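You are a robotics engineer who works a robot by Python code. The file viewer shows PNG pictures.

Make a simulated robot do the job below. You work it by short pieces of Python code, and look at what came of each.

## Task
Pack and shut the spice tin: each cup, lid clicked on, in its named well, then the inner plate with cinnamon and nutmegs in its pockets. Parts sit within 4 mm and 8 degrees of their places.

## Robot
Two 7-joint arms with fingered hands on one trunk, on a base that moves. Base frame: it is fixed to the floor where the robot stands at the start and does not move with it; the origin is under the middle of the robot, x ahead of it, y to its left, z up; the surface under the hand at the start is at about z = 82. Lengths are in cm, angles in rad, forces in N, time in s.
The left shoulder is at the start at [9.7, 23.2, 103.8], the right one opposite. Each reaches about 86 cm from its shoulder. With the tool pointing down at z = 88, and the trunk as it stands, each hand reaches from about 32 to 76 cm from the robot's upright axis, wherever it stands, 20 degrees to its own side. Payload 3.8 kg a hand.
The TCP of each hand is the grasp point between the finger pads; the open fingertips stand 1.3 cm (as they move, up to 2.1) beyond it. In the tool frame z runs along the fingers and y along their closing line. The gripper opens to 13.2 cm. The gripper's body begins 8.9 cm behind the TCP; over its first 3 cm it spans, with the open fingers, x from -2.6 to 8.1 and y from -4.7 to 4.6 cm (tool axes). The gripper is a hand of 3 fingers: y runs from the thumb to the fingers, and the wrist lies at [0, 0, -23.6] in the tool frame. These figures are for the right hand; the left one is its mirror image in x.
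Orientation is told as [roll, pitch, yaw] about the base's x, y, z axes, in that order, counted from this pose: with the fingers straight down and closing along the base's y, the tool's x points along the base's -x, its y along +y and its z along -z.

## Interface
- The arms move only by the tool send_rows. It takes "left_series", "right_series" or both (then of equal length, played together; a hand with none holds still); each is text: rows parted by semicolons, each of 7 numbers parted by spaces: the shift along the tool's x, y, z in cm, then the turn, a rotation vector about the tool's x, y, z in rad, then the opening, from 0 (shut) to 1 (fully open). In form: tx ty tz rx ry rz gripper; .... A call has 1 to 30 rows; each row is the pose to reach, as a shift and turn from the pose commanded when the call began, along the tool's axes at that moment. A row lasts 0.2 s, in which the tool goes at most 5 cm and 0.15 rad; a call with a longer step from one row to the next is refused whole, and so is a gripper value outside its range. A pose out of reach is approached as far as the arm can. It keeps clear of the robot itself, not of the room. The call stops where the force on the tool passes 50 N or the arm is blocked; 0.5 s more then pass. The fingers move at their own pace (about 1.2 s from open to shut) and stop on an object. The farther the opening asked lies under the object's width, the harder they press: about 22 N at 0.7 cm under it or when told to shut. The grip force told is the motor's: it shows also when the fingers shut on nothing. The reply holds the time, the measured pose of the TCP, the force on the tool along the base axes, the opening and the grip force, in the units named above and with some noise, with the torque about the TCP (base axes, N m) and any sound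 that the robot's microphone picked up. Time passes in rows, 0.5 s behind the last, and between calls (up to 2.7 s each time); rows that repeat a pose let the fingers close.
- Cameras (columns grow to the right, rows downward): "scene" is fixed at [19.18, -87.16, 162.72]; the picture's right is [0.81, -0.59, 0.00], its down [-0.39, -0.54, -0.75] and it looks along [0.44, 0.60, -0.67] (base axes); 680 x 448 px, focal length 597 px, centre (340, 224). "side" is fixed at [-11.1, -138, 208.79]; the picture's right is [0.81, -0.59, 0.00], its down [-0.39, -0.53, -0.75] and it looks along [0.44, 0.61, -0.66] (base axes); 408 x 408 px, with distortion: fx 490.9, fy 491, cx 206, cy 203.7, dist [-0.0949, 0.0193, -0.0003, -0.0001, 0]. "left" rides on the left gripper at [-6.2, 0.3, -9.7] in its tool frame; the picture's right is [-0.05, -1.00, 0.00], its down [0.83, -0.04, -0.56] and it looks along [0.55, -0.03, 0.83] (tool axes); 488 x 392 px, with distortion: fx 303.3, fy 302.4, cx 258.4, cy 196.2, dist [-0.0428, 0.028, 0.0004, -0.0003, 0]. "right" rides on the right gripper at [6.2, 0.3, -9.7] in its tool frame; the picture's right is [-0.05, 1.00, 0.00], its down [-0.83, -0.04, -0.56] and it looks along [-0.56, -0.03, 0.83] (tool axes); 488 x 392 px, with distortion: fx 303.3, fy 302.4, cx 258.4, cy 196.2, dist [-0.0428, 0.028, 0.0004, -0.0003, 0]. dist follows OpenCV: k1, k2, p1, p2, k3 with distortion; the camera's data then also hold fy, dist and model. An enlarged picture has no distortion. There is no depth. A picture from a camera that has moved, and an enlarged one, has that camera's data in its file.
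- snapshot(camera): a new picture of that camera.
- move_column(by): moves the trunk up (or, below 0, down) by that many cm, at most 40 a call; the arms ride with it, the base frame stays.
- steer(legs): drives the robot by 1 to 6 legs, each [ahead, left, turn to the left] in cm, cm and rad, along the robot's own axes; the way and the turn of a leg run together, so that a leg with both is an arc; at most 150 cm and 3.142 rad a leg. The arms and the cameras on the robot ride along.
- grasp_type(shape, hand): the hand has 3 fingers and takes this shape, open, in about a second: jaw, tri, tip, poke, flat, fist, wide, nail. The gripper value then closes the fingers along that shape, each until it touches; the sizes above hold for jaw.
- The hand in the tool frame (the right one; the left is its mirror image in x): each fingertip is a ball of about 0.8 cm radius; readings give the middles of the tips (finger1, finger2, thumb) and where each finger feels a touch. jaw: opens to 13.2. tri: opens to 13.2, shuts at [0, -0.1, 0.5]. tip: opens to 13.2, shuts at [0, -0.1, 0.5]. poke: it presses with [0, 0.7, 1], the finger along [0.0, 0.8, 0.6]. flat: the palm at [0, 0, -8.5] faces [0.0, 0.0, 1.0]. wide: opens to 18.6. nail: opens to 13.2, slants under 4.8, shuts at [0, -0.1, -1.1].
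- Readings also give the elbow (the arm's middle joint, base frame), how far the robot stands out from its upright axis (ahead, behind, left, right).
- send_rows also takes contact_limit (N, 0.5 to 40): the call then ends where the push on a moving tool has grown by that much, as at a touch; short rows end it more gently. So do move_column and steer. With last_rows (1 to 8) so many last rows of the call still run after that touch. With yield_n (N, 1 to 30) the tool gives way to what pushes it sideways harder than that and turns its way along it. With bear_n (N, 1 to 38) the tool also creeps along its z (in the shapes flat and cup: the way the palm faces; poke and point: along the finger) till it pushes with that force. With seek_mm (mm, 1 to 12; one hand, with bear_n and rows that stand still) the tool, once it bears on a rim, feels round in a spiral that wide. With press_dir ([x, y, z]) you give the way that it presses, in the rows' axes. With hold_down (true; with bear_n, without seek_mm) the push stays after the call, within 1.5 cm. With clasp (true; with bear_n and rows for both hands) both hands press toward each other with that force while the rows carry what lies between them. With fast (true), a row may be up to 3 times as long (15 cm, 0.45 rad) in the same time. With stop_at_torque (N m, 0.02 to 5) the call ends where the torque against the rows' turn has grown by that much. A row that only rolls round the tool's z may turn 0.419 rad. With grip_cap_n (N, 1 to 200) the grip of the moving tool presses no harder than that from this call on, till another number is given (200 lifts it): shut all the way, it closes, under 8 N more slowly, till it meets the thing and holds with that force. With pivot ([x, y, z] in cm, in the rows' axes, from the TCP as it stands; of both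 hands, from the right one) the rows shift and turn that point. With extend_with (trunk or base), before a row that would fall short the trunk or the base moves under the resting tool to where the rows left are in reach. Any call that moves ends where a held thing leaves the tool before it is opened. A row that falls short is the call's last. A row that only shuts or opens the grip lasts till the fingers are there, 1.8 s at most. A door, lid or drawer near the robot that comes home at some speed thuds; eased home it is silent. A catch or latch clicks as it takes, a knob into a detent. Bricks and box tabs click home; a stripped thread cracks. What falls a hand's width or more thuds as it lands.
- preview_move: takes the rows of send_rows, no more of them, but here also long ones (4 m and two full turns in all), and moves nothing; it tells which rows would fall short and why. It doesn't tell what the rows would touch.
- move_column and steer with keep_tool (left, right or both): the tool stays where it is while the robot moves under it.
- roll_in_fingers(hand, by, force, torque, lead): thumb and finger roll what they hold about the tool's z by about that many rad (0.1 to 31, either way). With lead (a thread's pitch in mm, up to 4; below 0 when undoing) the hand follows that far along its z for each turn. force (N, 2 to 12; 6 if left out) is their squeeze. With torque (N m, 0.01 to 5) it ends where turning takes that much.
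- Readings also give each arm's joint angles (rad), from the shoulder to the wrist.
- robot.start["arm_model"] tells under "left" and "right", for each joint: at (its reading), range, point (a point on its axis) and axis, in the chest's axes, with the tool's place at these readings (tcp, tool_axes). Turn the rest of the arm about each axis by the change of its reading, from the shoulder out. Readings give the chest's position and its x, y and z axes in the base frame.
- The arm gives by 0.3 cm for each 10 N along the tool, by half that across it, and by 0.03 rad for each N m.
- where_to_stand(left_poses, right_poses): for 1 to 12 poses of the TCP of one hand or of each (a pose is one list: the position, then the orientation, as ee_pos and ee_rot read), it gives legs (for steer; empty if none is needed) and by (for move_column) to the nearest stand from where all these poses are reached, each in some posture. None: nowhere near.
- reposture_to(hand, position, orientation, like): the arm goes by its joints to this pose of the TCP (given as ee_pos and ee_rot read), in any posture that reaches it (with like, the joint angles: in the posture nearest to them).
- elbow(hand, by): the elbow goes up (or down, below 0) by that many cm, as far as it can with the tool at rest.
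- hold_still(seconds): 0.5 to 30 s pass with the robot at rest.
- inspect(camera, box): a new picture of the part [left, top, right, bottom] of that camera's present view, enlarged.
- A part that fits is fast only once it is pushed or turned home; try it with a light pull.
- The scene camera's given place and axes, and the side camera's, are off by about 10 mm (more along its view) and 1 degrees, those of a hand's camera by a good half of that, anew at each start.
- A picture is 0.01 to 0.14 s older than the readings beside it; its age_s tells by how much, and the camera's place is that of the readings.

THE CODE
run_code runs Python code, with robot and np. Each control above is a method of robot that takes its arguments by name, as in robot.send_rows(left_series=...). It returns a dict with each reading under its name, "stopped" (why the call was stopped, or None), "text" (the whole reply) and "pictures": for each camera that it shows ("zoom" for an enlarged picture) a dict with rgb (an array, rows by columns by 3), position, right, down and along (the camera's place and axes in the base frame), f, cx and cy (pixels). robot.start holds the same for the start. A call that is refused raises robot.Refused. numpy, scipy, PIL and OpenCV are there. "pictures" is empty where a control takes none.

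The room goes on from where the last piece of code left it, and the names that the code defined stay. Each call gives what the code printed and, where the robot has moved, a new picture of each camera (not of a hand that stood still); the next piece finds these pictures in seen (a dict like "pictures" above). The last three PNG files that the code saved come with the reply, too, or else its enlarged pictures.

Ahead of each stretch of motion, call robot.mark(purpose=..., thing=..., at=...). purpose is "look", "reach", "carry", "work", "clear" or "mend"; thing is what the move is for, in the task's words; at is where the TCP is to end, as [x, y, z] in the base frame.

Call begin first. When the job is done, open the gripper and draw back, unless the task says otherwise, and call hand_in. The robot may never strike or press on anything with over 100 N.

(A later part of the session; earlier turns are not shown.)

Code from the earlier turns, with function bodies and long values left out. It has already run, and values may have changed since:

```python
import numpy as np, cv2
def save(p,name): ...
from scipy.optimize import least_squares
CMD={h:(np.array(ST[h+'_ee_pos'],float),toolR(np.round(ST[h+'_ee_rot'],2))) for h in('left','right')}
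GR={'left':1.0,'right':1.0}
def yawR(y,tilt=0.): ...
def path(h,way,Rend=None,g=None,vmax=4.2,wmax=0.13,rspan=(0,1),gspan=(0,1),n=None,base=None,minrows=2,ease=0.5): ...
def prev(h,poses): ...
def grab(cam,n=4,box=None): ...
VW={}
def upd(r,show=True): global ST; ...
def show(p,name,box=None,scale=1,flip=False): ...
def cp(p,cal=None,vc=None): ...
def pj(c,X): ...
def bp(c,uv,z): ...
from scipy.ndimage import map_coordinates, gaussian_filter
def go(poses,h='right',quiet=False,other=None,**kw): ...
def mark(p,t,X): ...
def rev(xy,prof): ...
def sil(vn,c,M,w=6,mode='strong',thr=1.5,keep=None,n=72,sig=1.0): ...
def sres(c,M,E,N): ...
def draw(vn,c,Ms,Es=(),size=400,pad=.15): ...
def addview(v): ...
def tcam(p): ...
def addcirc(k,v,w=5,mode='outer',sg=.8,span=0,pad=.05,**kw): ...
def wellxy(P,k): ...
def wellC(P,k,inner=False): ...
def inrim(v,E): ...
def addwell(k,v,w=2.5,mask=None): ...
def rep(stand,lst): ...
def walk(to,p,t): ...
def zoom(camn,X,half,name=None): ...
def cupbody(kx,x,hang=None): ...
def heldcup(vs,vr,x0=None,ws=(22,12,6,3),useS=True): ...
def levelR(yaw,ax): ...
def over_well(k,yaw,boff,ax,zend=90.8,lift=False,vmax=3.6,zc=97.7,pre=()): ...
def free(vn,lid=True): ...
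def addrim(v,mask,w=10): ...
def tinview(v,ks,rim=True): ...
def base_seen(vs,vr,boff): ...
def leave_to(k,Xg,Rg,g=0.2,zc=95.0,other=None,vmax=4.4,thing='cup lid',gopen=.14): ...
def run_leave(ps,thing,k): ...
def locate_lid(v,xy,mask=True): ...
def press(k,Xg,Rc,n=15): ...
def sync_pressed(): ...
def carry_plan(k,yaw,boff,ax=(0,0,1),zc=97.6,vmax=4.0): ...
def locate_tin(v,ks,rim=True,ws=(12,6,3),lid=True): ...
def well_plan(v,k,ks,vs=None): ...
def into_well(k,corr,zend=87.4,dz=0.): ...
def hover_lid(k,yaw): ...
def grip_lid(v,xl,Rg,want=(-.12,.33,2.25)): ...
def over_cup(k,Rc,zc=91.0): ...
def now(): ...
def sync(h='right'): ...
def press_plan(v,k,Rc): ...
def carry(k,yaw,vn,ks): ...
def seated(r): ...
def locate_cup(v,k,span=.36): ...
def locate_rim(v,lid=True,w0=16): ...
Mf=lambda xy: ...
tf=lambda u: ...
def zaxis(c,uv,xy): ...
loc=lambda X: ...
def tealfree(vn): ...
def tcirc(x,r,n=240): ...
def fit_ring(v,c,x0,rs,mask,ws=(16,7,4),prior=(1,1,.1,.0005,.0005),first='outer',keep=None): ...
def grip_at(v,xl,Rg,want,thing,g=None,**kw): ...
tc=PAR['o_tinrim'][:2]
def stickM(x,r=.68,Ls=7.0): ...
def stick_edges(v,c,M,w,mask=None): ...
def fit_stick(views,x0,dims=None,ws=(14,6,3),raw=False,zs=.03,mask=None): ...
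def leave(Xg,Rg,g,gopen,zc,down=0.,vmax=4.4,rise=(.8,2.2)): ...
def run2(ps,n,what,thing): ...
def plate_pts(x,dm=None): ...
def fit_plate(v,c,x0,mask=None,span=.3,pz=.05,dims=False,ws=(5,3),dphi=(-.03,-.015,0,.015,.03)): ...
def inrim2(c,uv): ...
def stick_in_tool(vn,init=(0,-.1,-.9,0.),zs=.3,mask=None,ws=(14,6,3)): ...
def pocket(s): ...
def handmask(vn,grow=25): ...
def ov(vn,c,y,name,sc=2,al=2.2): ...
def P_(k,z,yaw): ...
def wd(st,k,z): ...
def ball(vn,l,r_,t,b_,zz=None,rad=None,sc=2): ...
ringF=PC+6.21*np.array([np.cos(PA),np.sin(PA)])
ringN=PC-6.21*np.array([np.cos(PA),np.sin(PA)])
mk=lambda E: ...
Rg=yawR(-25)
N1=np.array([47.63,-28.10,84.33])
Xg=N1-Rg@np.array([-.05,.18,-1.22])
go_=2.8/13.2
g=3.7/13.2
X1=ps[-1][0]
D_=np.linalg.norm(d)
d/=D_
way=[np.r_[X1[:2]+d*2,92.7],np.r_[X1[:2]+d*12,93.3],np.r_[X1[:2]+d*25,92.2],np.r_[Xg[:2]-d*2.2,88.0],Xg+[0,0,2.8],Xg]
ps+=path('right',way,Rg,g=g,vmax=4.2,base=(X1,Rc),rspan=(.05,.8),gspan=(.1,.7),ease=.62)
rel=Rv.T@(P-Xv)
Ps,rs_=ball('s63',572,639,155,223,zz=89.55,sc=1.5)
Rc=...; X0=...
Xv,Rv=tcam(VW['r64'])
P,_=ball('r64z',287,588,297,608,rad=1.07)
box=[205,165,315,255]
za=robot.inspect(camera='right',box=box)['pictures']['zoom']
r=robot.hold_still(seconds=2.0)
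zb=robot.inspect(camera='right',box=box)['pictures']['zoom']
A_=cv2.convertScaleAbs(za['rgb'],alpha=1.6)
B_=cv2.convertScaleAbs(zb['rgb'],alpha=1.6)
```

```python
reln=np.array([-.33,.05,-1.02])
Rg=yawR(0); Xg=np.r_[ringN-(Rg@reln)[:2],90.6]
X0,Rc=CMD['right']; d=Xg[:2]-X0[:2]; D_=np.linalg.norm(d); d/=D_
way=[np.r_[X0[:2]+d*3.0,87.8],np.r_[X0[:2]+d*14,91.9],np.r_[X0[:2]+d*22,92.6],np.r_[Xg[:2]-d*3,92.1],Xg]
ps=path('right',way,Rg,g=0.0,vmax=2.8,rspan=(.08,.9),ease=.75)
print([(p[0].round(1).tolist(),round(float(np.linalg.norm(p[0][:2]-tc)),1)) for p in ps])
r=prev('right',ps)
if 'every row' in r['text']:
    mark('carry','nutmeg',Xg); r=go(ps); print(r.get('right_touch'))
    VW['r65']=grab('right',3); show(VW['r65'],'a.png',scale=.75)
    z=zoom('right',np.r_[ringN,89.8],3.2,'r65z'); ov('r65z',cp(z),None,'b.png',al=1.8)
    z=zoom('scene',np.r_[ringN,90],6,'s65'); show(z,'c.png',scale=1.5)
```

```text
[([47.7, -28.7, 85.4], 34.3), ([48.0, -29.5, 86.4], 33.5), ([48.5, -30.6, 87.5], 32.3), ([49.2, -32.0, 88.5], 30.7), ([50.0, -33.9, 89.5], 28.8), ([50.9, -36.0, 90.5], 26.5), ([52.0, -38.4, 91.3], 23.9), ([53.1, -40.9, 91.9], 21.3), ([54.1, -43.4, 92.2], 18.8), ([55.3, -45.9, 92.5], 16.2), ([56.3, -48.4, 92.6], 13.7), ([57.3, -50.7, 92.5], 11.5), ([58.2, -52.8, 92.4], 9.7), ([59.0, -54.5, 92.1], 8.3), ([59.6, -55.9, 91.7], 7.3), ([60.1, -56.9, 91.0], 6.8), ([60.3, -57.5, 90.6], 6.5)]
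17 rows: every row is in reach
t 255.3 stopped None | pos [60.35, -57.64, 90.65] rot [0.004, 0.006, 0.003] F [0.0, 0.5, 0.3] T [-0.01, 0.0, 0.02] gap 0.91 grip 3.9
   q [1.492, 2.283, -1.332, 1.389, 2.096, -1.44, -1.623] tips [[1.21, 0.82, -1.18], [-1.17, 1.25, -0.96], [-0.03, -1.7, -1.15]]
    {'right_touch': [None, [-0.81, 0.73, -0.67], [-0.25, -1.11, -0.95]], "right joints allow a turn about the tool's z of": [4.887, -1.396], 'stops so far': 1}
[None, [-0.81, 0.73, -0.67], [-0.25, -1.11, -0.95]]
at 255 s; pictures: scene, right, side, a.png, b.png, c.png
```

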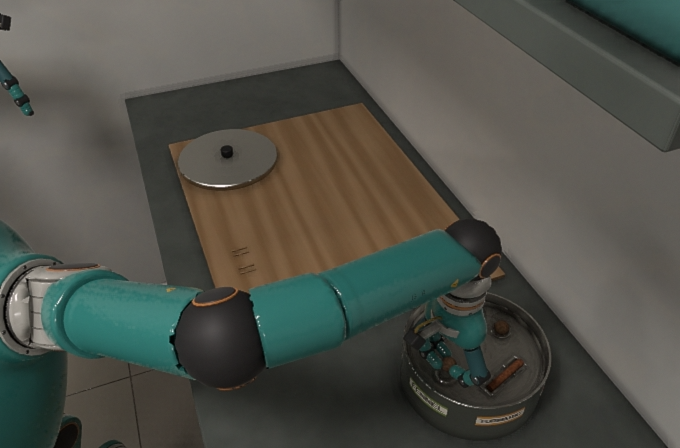

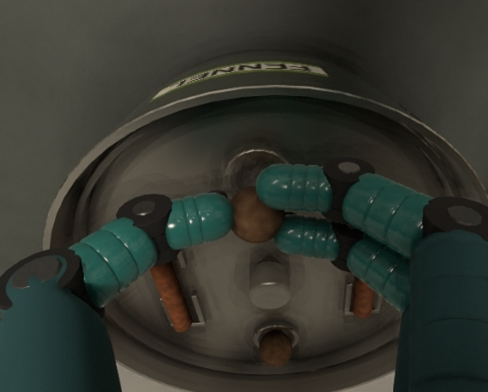

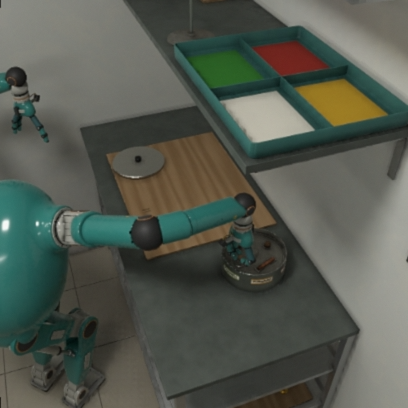

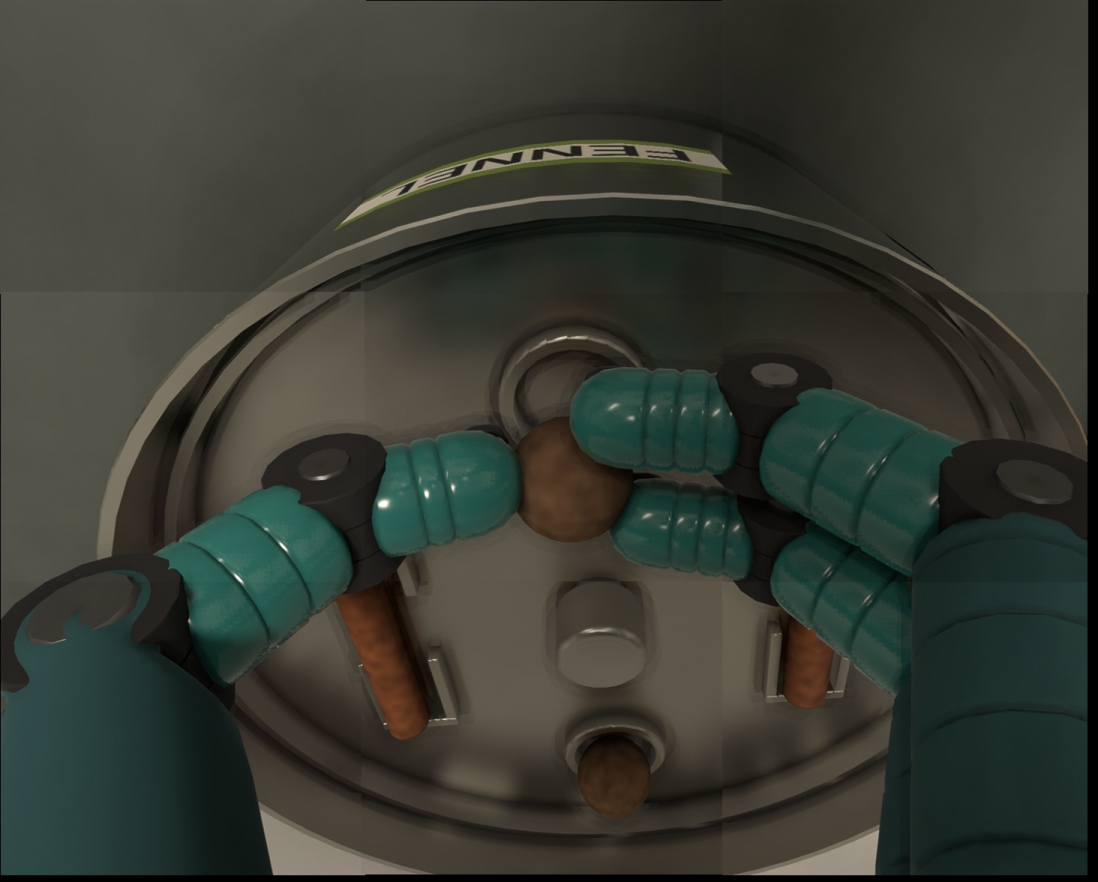

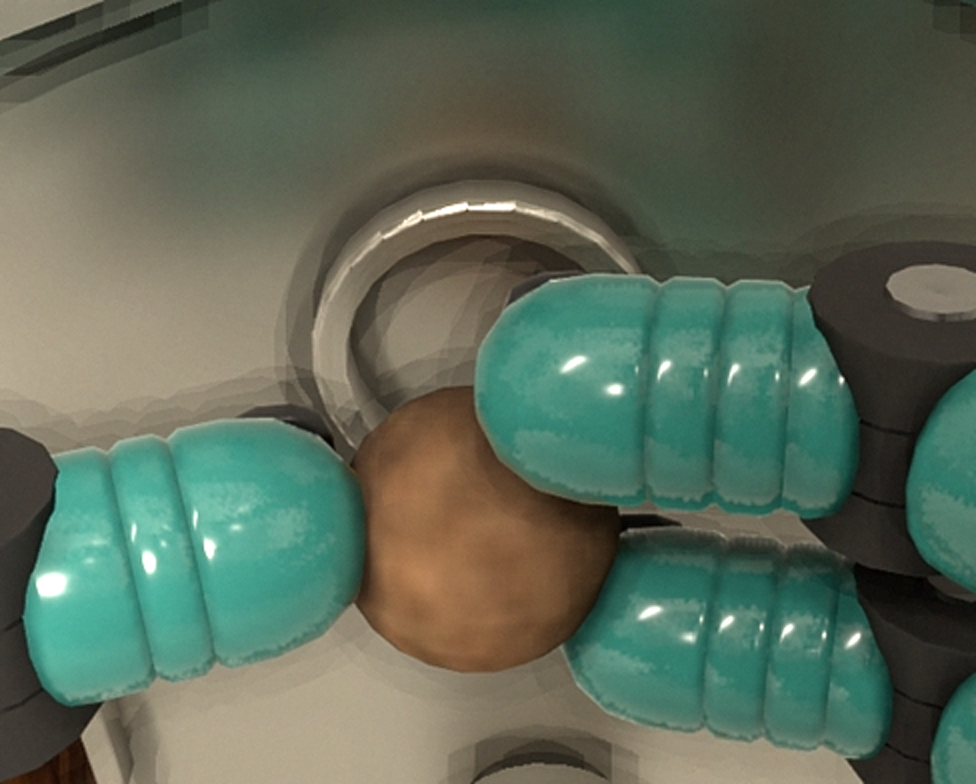

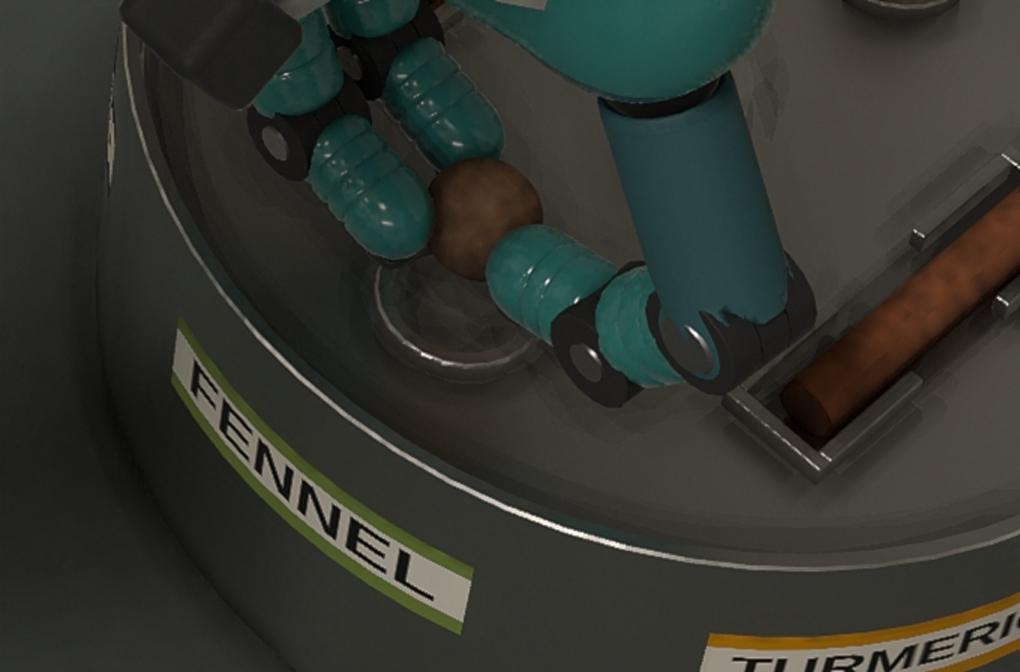

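```python
c=cp(VW['r65']); m=handmask('r65',grow=14); H,W=m.shape
cv2.fillPoly(m,[np.int32(np.array([[0,560],[250,425],[510,410],[565,405],[570,350],[850,340],[1098,430],[1098,882],[870,882],[890,710],[740,600],[420,560],[330,620],[240,720],[280,882],[0,882]])/.75)],1)
mk=lambda E:m[np.clip(E[:,1].astype(int),0,H-1),np.clip(E[:,0].astype(int),0,W-1)]==0
Xv,Rv=tcam(VW['r65'])
y,im=fit_plate('r65',c,[66.87,-57.17,88.95,np.radians(3)],mask=mk,span=.35,pz=.15,dphi=(-.01,0,.01)); save(im,'a.png')
rg=y[:2]-6.21*np.array([np.cos(y[3]),np.sin(y[3])])
P,_=ball('r65z',337,620,386,671,rad=1.07); print('nut',P,Rv.T@(P-Xv),'ring',rg,y[2],'diff',rg-P[:2],'tcp',Xv)
print('scene nut',ball('s65',424,543,157,280,zz=91.5,sc=1.5))
Pf,_=ball('r65',578,651,734,818,zz=y[2]+.65,sc=.75); print('far nut off',Pf[:2]-(y[:2]+6.21*np.array([np.cos(y[3]),np.sin(y[3])])))
```

```text
plate [ 66.81 -57.08  89.07] deg 2.82 n 102 / 120 med 0.23 
nut [ 60.58 -57.47  91.51] [-0.32 -0.02 -0.85] ring [ 60.61 -57.39] 89.06946407155321 diff [0.03 0.08] tcp [ 60.26 -57.44  90.66]
scene nut (array([ 60.72, -57.62,  91.5 ]), np.float64(1.061318070311403))
far nut off [-0.08 -0.05]
at 255 s; pictures: a.png
```

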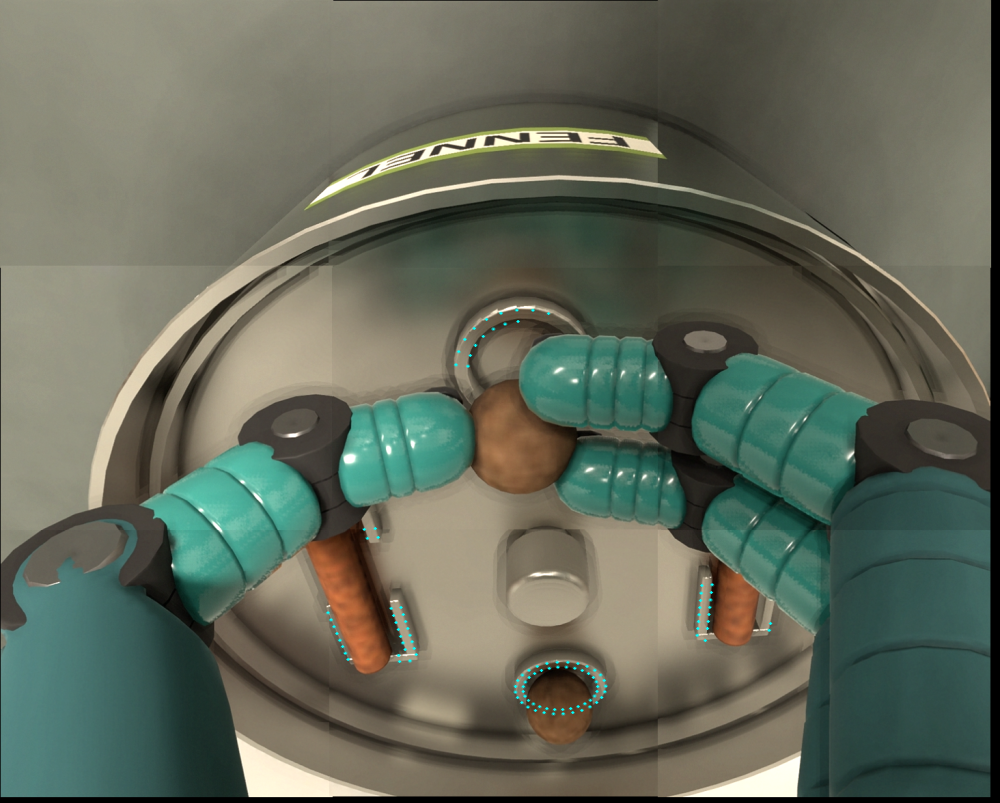

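```python
X0,Rc=CMD['right']; dxy=np.array([.0,.08])
ps=[(X0+np.r_[dxy*f_,-dz],Rc,0.0) for f_,dz in ((.45,.4),(.85,.9),(1,1.35),(1,1.65),(1,1.85),(1,2.0))]
mark('carry','nutmeg',ps[-1][0]); r=go(ps,contact_limit=2.5); print(r.get('right_touch'))
z=zoom('right',np.r_[ringN,89.6],3.0,'r66z'); ov('r66z',cp(z),None,'a.png',al=1.8)
z=zoom('scene',np.r_[ringN,89.5],4,'s66'); ov('s66',cp(z),None,'b.png',sc=1.5,al=1.6); print(now()[0])
z=zoom('scene',[64.6,15.5,85],9,'sO2'); ov('sO2',cp(z),None,'c.png',sc=1.7,al=1.4)
```

```text
t 257.2 stopped stopped in row 6 (right hand): the force on the tool changed by as much as was asked; the commanded pose now lies on the row's line, as far along as the tool got | pos [60.2, -57.52, 88.7] rot [0.003, 0.006, 0.003] F [1.2, 0.5, 1.4] T [0.02, 0.04, 0.0] gap 0.93 grip 4.2
   q [1.489, 2.278, -1.374, 1.414, 2.103, -1.384, -1.618] tips [[1.21, 0.82, -1.18], [-1.17, 1.25, -0.96], [-0.03, -1.7, -1.15]]
    {'right_touch': [None, [-0.9, 0.84, -0.73], [-0.18, -1.12, -1.02]], "right joints allow a turn about the tool's z of": [4.887, -1.396], 'stops so far': 1, 'stopped in row 6 (right hand)': "the force on the tool changed by as much as was asked; the commanded pose now lies on the row's line, as far along as the tool got"}
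[None, [-0.9, 0.84, -0.73], [-0.18, -1.12, -1.02]]
[ 60.26 -57.46  88.84]
at 257 s; pictures: scene, right, side, a.png, b.png, c.png
```

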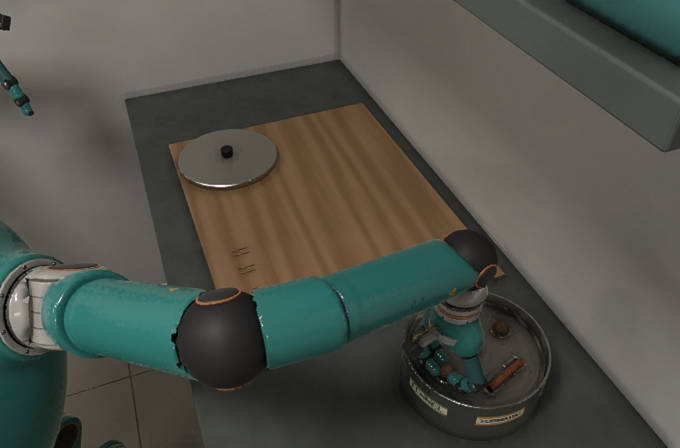

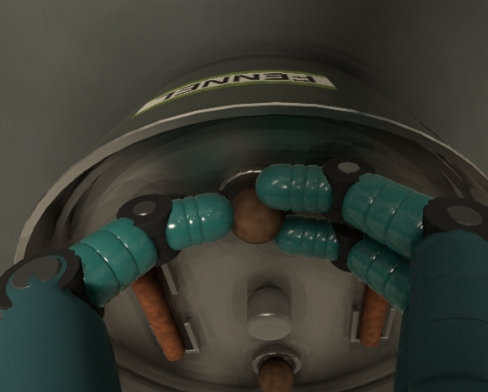

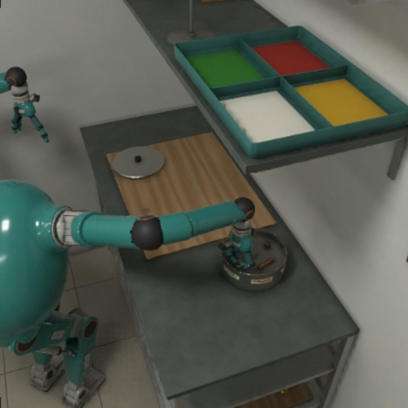

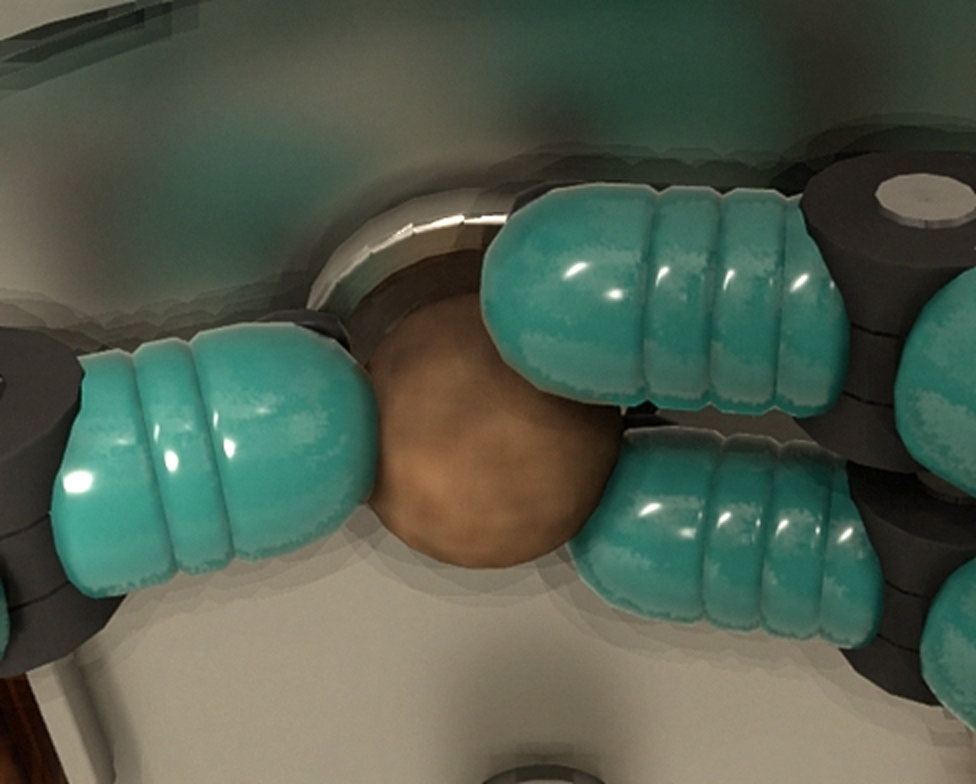

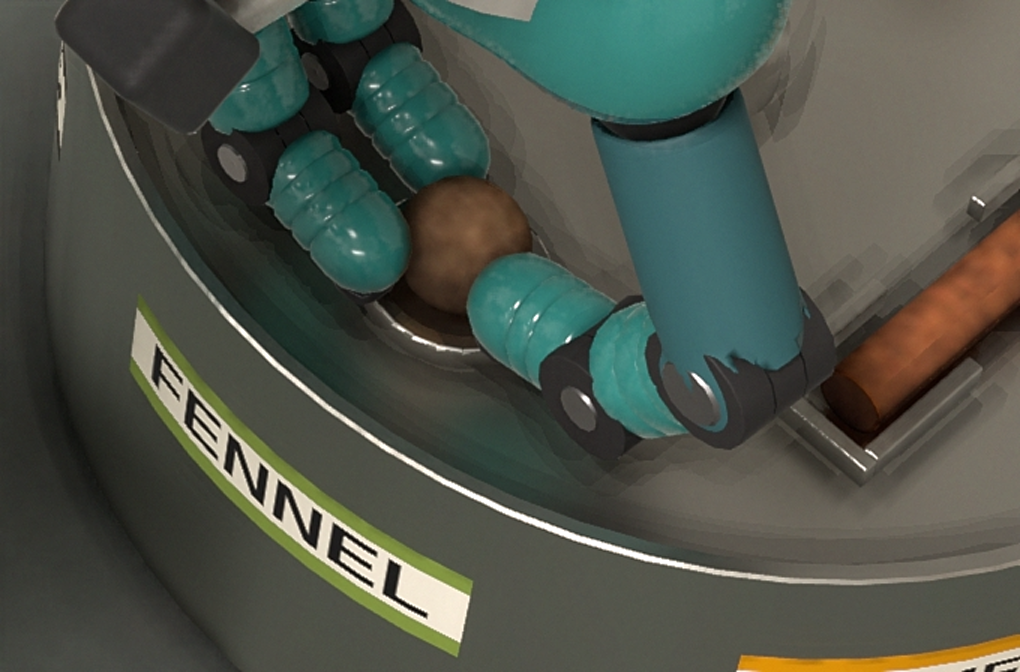

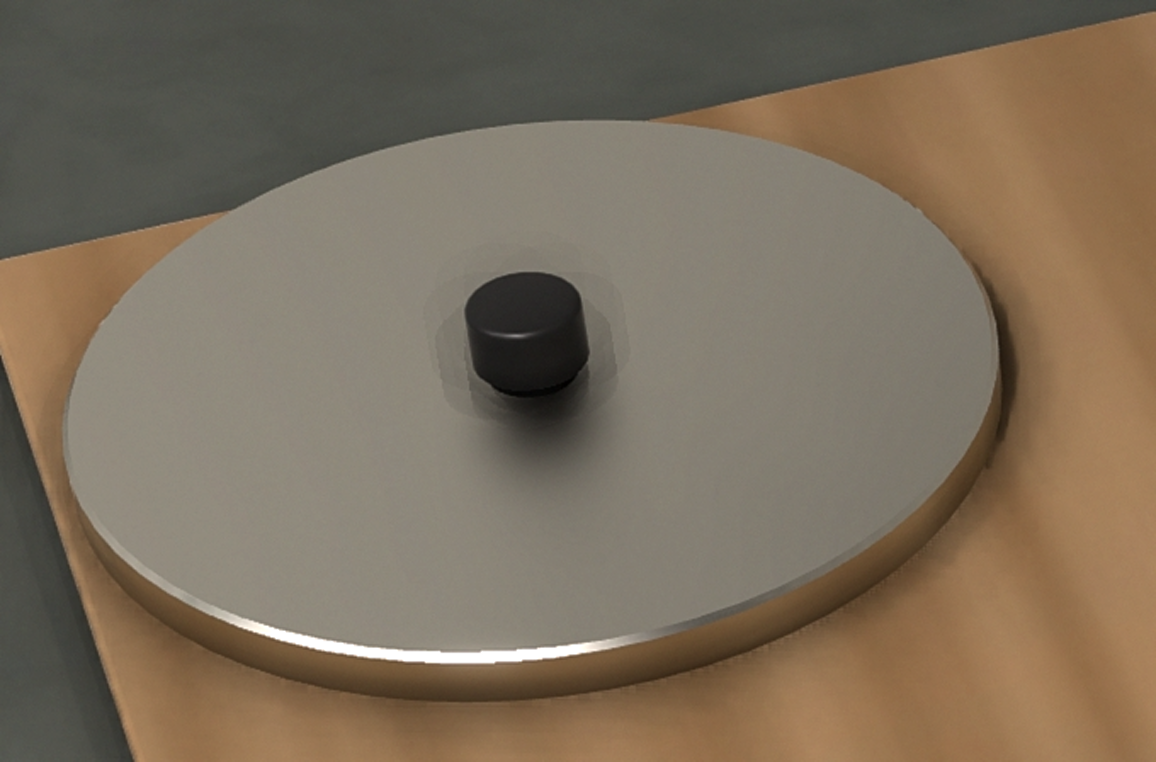

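```python
cs=cp(VW['sO2'])
def lidM(x): return rev(x[:2],[(x[2],83.17),(x[2],x[3]-.15),(x[2]-.15,x[3])])
def knobM(k): return rev(k[:2],[(k[2],k[3]-.15),(k[2]-.15,k[3]),(k[2],k[4]),(k[2]-.15,k[4]-.15)])
def silfit(vn,c,Mf,x0,ws=(14,6,3),prior=None,**k):
    x=np.array(x0,float)
    for w in ws:
        E,N=sil(vn,c,Mf(x),w,**k)
        f=lambda d:np.r_[sres(c,Mf(x+d),E,N),[] if prior is None else (x+d-np.array(x0))/np.array(prior)]
        x=x+least_squares(f,np.zeros(len(x)),loss='cauchy',f_scale=max(1,w/4),diff_step=None,jac=lambda d:np.array([(f(d+e*.01)-f(d-e*.01))/.02 for e in np.eye(len(x))]).T).x
    print(x.round(2),'med',np.median(np.abs(sres(c,Mf(x),E,N))).round(2),len(E)); return x,E
q=bp(cs,np.array([[63,430],[998,340],[600,121],[470,660]])/1.7,84.6); print(q)
xl,E=silfit('sO2',cs,lidM,[*q[:,:2].mean(0),11,84.6]); im1=draw('sO2',cs,[lidM(xl)],[E],size=900,pad=.03)
kt=bp(cs,np.array([[523,303]])/1.7,87.0)[0]; print(kt)
zk=zoom('scene',[xl[0],xl[1],86],2.5,'sO3'); ck=cp(zk)
xk,E=silfit('sO3',ck,knobM,[xl[0],xl[1],1.4,87.0,85.5],prior=[.01,.01,1,1,1],ws=(20,8,3)); im2=draw('sO3',ck,[knobM(xk)],[E],size=600,pad=.4)
save(im1,'a.png'); save(im2,'b.png')
```

```text
[[54.87 20.57 84.6 ]
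 [74.4  10.17 84.6 ]
 [71.59 24.5  84.6 ]
 [58.26  6.88 84.6 ]]
[64.96 16.1  11.1  84.49] med 0.17 70
[64.63 15.28 87.  ]
[64.96 16.1   1.36 86.5  84.84] med 0.13 72
at 257 s; pictures: a.png, b.png
```

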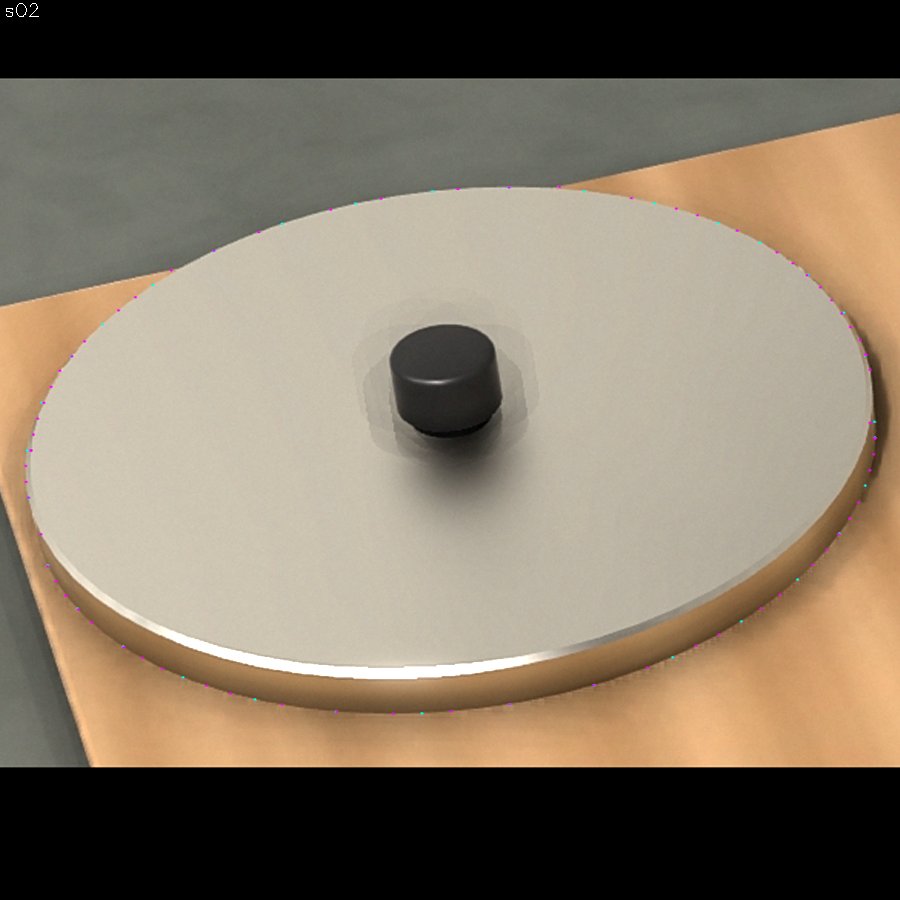

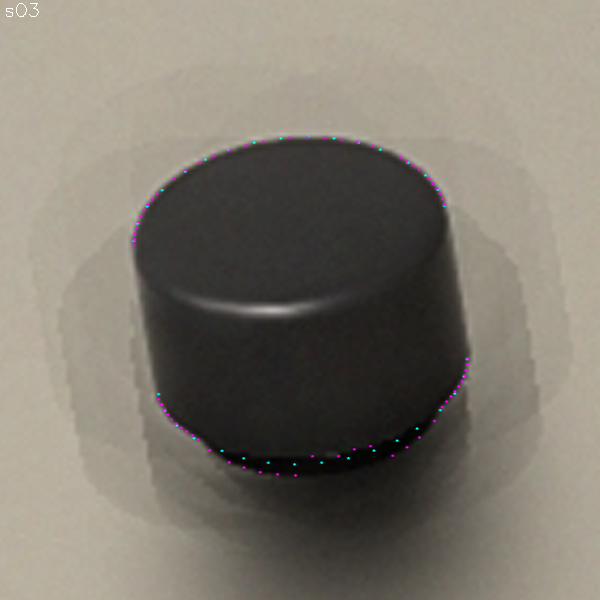

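```python
Rg=yawR(-25); KO=np.array([64.96,16.1]); Xg=np.r_[KO-(Rg@np.array([0,.3,0]))[:2],90.2]
sync(); X0,Rc=CMD['right']; go_=2.8/13.2
ps=[(X0,Rc,go_),(X0,Rc,go_),(X0+[0,0,.8],Rc,go_),(X0+[0,0,2.2],Rc,go_)]; X1=ps[-1][0]; GR['right']=go_
d=Xg[:2]-X1[:2]; D_=np.linalg.norm(d); d/=D_
way=[np.r_[X1[:2]+d*2,92.9],np.r_[X1[:2]+d*14,94.5],np.r_[X1[:2]+d*45,94.2],np.r_[Xg[:2]-d*6,92.2],Xg]
ps+=path('right',way,Rg,g=1.0,vmax=4.7,base=(X1,Rc),rspan=(.05,.9),gspan=(.25,.9),ease=.45)
print([p[0].round(1).tolist() for p in ps])
r=prev('right',ps)
if 'every row' in r['text']:
    r=run2(ps,5,'nutmeg','outer lid')
    if not r['stopped']:
        r=robot.grasp_type(shape='jaw',hand='right'); upd(r); GR['right']=1.0
    VW['r67']=grab('right',3); show(VW['r67'],'a.png',scale=.75)
    z=zoom('scene',[66.9,-57.2,89],11,'s67'); show(z,'b.png',scale=1.5)
```

```text
[[60.3, -57.5, 88.8], [60.3, -57.5, 88.8], [60.3, -57.5, 89.6], [60.3, -57.5, 91.0], [60.4, -55.8, 92.7], [60.5, -53.4, 93.4], [60.7, -50.3, 94.0], [60.9, -46.7, 94.4], [61.2, -42.8, 94.5], [61.4, -38.8, 94.5], [61.7, -34.5, 94.5], [62.0, -30.1, 94.4], [62.2, -25.6, 94.4], [62.5, -21.0, 94.3], [62.8, -16.5, 94.3], [63.1, -12.0, 94.2], [63.4, -7.5, 94.0], [63.6, -3.3, 93.8], [63.9, 0.8, 93.4], [64.1, 4.6, 93.0], [64.3, 8.0, 92.5], [64.5, 11.1, 91.9], [64.7, 13.7, 91.1], [64.8, 15.8, 90.2]]
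24 rows: every row is in reach
t 264.0 stopped None | pos [64.6, 15.72, 90.05] rot [-0.001, -0.001, -0.432] F [-0.4, 1.0, 0.5] T [0.01, 0.02, -0.03] gap 13.13 grip 0.0
   q [2.21, 0.487, -1.227, 0.663, 1.571, -1.74, -0.024] tips [[1.15, 7.48, 0.6], [-1.16, 7.39, 0.63], [0.01, -7.52, 0.45]]
    {"right joints allow a turn about the tool's z of": [2.967, -2.967], 'stops so far': 1}
t 264.9 stopped None | pos [64.62, 15.7, 90.04] rot [0.001, -0.001, -0.432] F [0.5, -0.7, 1.1] T [0.0, 0.0, 0.0] gap 13.13 grip 0.0
   q [2.208, 0.49, -1.227, 0.67, 1.571, -1.738, -0.023] tips [[1.15, 7.48, 0.6], [-1.16, 7.39, 0.63], [0.01, -7.52, 0.45]]
    {'stops so far': 1}
at 265 s; pictures: scene, right, side, a.png, b.png
```

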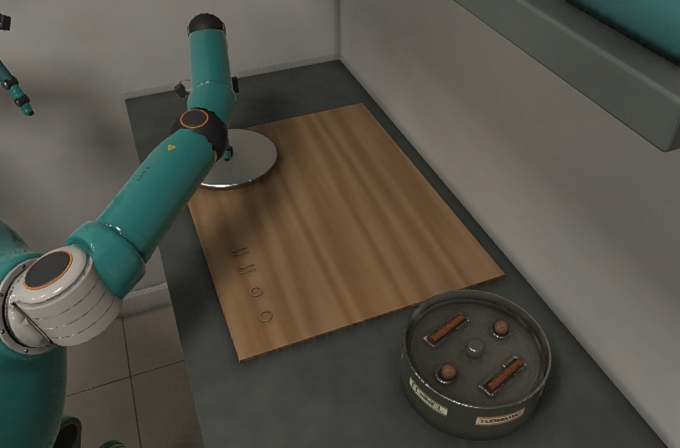

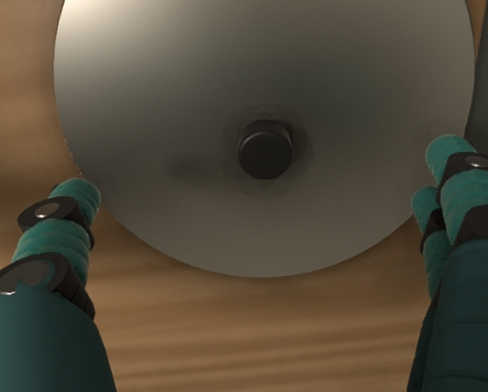

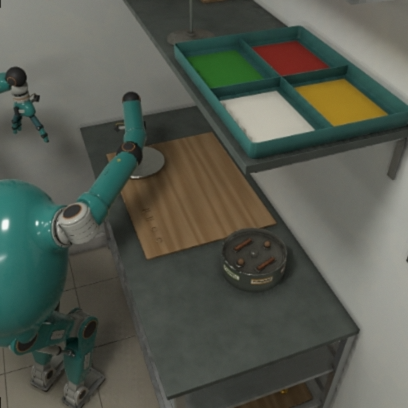

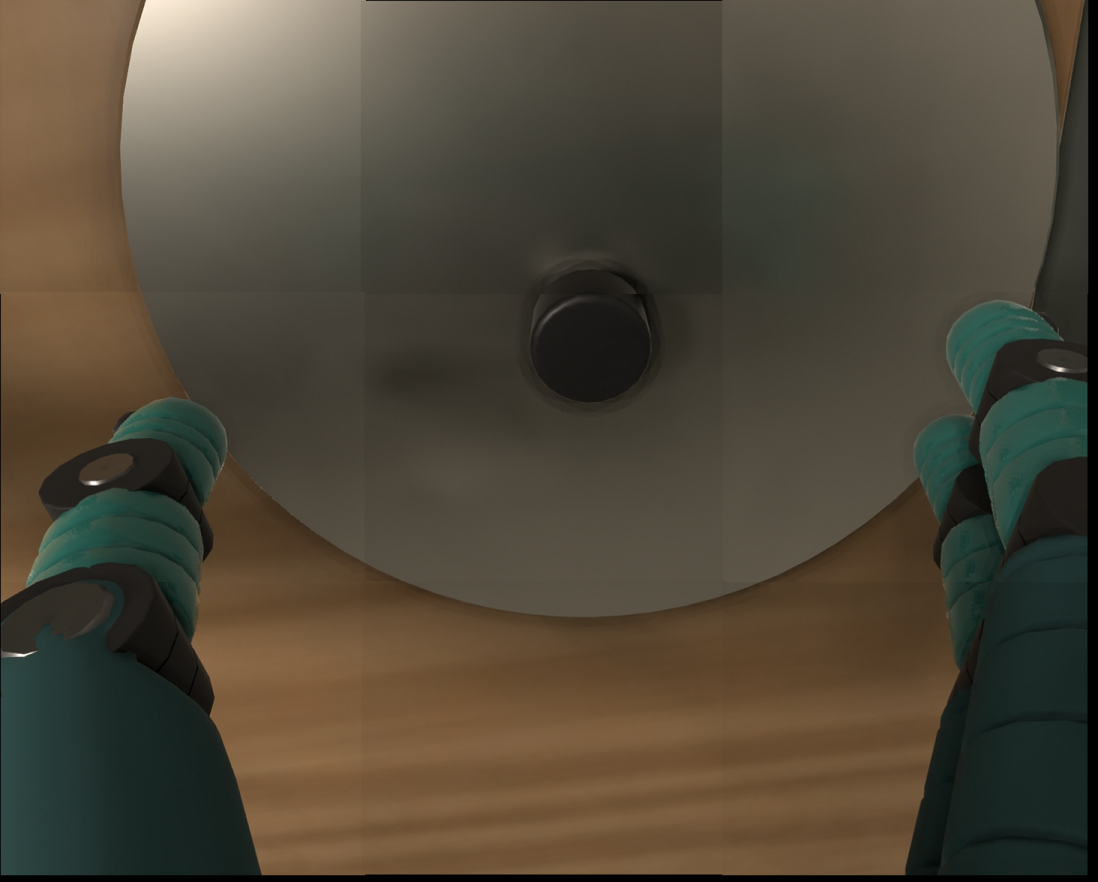

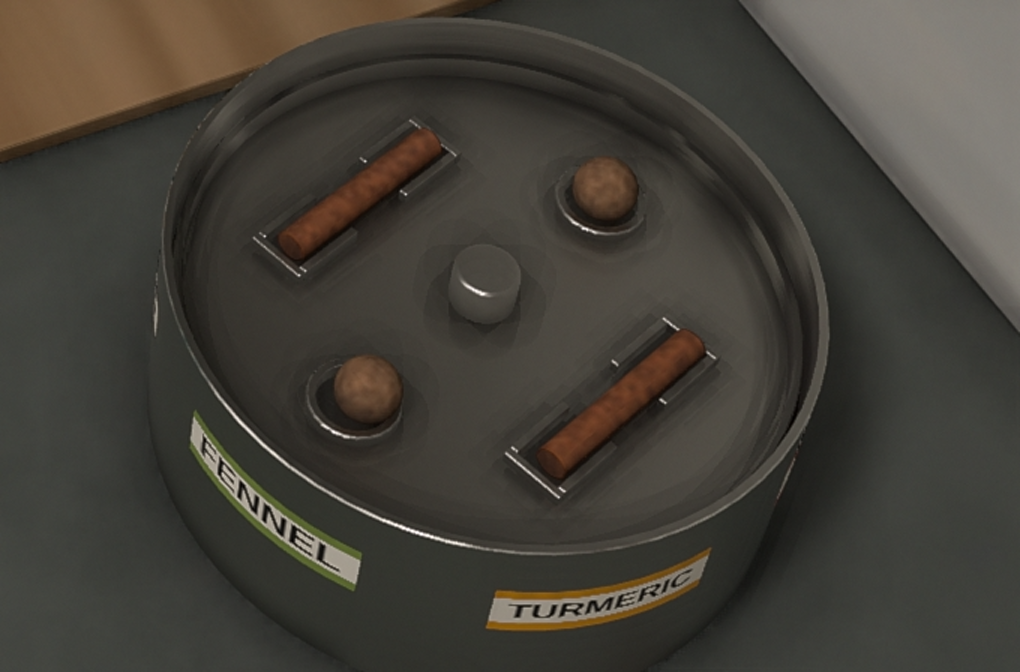

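```python
z=zoom('scene',[66.9,-57.2,89.3],5.5,'s68')
za=zoom('scene',np.r_[ringN,89.3],2,'s68n'); zb=zoom('scene',np.r_[ringF,89.3],2,'s68f')
def sph(x):
    return None
def fit_ball(vn,P0,r0=1.09,ws=(8,4,2.5)):
    p=VW[vn]; c=cp(p); im=gaussian_filter(p['rgb'].astype(np.float32),(.7,.7,0)); ratio=(im[...,0]+4)/(im[...,2]+4)
    d0=np.array(P0)-c[0]; D_=np.linalg.norm(d0); d=d0/D_; al=r0/D_
    for w in ws:
        e1=np.cross(d,[0,0,1.]); e1/=np.linalg.norm(e1); e2=np.cross(d,e1); rays=[]; E=[]
        for t in np.linspace(0,2*np.pi,72,endpoint=False):
            n_=np.cos(t)*e1+np.sin(t)*e2; s=al+np.arange(-w,w+.01,.25)/c[2]; Q=pj(c,c[0]+(d+np.outer(s,n_))*D_)
            pr=map_coordinates(im[...,0]-im[...,2]*1.12,Q.T[::-1],order=1); g=-np.gradient(pr); j=np.argmax(g)
            if 0<j<len(g)-1: v=d+s[j]*n_; rays.append(v/np.linalg.norm(v)); E.append(Q[j])
        rays=np.array(rays)
        f=lambda x:(np.arccos(np.clip(rays@((d+x[0]*e1/c[2]+x[1]*e2/c[2])/np.linalg.norm(d+x[0]*e1/c[2]+x[1]*e2/c[2])),-1,1))-al)*c[2]-x[2]
        x=least_squares(f,[.01,.01,.01],loss='cauchy',diff_step=1e-2,x_scale=1).x; d=d+x[0]*e1/c[2]+x[1]*e2/c[2]; d/=np.linalg.norm(d); al+=x[2]/c[2]
    return c[0],d,al,np.array(E)
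cs=cp(VW['s67']); m=handmask('s67',grow=10); H,W=m.shape
for uv in ((368,389),(605,188)): cv2.circle(m,(int(uv[0]/1.5),int(uv[1]/1.5)),27,1,-1)
mk=lambda E:m[np.clip(E[:,1].astype(int),0,H-1),np.clip(E[:,0].astype(int),0,W-1)]==0
y,im=fit_plate('s67',cs,[66.9,-57.12,88.87,np.radians(2.9)],mask=mk,span=.12,pz=.02,dphi=(0,))
ims=[]
for vn,s,P0 in (('s68n',-1,ball('s67',334,403,355,424,zz=89.55,sc=1.5)[0]),('s68f',1,ball('s67',572,639,155,223,zz=89.55,sc=1.5)[0])):
    o,d,al,E=fit_ball(vn,P0); rg=y[:2]+s*6.21*np.array([np.cos(y[3]),np.sin(y[3])])
    for zz in (89.45,89.55,89.65):
        P=o+d*(zz-o[2])/d[2]; print(vn,zz,P,'r',(np.linalg.norm(P-o)*np.sin(al)).round(3),'off',P[:2]-rg,np.linalg.norm(P[:2]-rg).round(2))
    im=cv2.resize(cv2.convertScaleAbs(VW[vn]['rgb'],alpha=1.9),None,fx=2,fy=2,interpolation=cv2.INTER_CUBIC)
    for q in (E+.5)*2-.5: cv2.circle(im,tuple(np.int32(q*16)),14,(255,0,255),-1,cv2.LINE_AA,4)
    for q in (pj(cp(VW[vn]),plate_pts(y)[0])+.5)*2-.5:
        if np.abs(q).max()<5000: cv2.circle(im,tuple(np.int32(q*16)),16,(0,255,255),-1,cv2.LINE_AA,4)
    ims.append(im[150:750,380:980])
save(np.hstack(ims),'a.png')
```

```text
plate [ 66.88 -57.11  88.87] deg 2.96 n 115 / 117 med 0.38 
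s68n 89.45 [ 61.02 -57.69  89.45] r 1.082 off [ 0.33 -0.26] 0.42
s68n 89.55 [ 60.96 -57.73  89.55] r 1.081 off [ 0.28 -0.3 ] 0.41
s68n 89.65 [ 60.9  -57.77  89.65] r 1.08 off [ 0.22 -0.34] 0.4
s68f 89.45 [ 73.21 -56.82  89.45] r 1.077 off [ 0.13 -0.03] 0.13
s68f 89.55 [ 73.14 -56.86  89.55] r 1.076 off [ 0.05 -0.07] 0.09
s68f 89.65 [ 73.06 -56.9   89.65] r 1.074 off [-0.02 -0.12] 0.12
at 265 s; pictures: a.png
```

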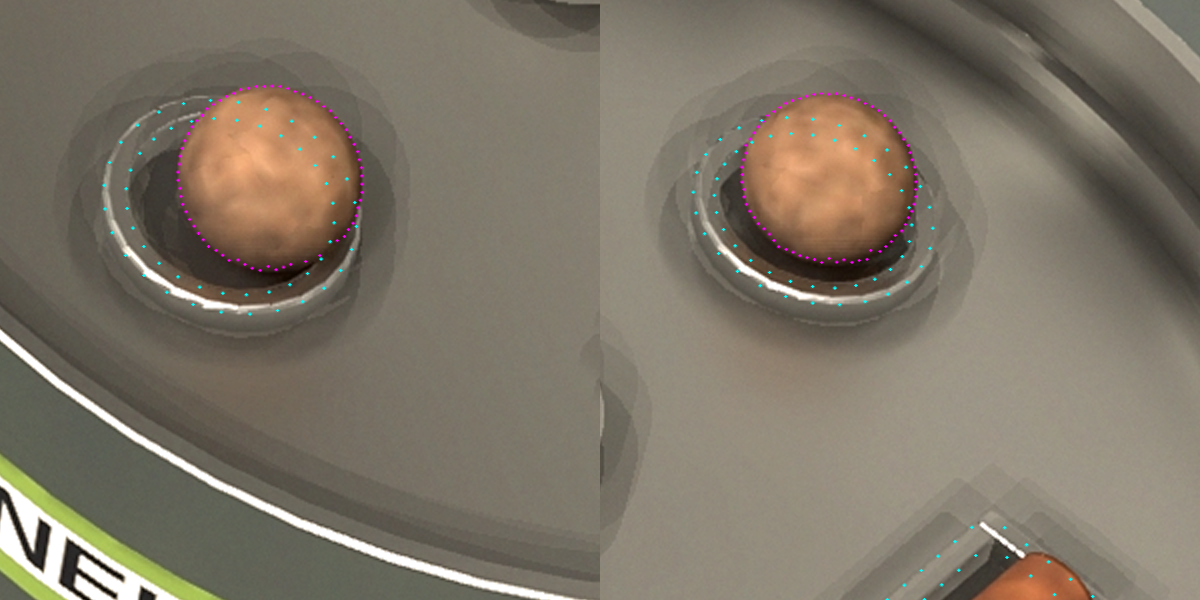

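```python
Rg=yawR(0); NN_=np.array([60.96,-57.73]); Xg=np.r_[NN_-(Rg@np.array([0,.18,0]))[:2],90.5]
sync(); X0,Rc=CMD['right']; g=3.7/13.2; d=Xg[:2]-X0[:2]; D_=np.linalg.norm(d); d/=D_
way=[np.r_[X0[:2]+d*8,92.0],np.r_[X0[:2]+d*35,94.6],np.r_[X0[:2]+d*58,95.0],np.r_[Xg[:2]-d*3,94.2],Xg+[0,0,2],Xg]
ps=path('right',way,Rg,g=g,vmax=4.7,rspan=(.05,.8),gspan=(.05,.6),ease=.6)
print([p[0].round(1).tolist() for p in ps])
r=prev('right',ps)
if 'every row' in r['text']:
    mark('mend','nutmeg',Xg); r=go(ps)
    VW['r69']=grab('right',3); show(VW['r69'],'a.png',scale=.75)
    z=zoom('right',np.r_[ringN,89.4],3.0,'r69z'); ov('r69z',cp(z),None,'b.png',al=1.8)
    z=zoom('scene',np.r_[ringN,89.5],4,'s69'); ov('s69',cp(z),None,'c.png',sc=1.5,al=1.6)
```

```text
[[64.6, 14.2, 90.5], [64.5, 12.1, 91.1], [64.3, 9.5, 91.7], [64.2, 6.5, 92.2], [64.0, 3.1, 92.7], [63.8, -0.6, 93.2], [63.6, -4.6, 93.6], [63.4, -8.8, 94.0], [63.2, -13.1, 94.3], [63.0, -17.6, 94.5], [62.8, -22.1, 94.7], [62.5, -26.6, 94.8], [62.3, -31.1, 94.9], [62.1, -35.4, 95.0], [61.9, -39.7, 95.0], [61.7, -43.7, 95.0], [61.5, -47.5, 94.9], [61.3, -50.9, 94.6], [61.2, -53.9, 94.3], [61.0, -56.7, 93.7], [61.0, -57.9, 92.3], [61.0, -57.9, 90.5]]
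22 rows: every row is in reach
t 269.6 stopped None | pos [60.91, -57.92, 90.54] rot [-0.002, 0.004, 0.001] F [-1.4, 0.1, 0.6] T [0.02, 0.0, 0.03] gap 3.74 grip 0.2
   q [1.768, 2.248, -1.463, 1.363, 1.957, -1.531, -1.585] tips [[1.16, 2.61, 0.51], [-1.23, 2.71, 0.52], [-0.03, -2.69, 0.45]]
    {"right joints allow a turn about the tool's z of": [4.712, -1.396], 'stops so far': 1}
at 270 s; pictures: scene, right, side, a.png, b.png, c.png
```

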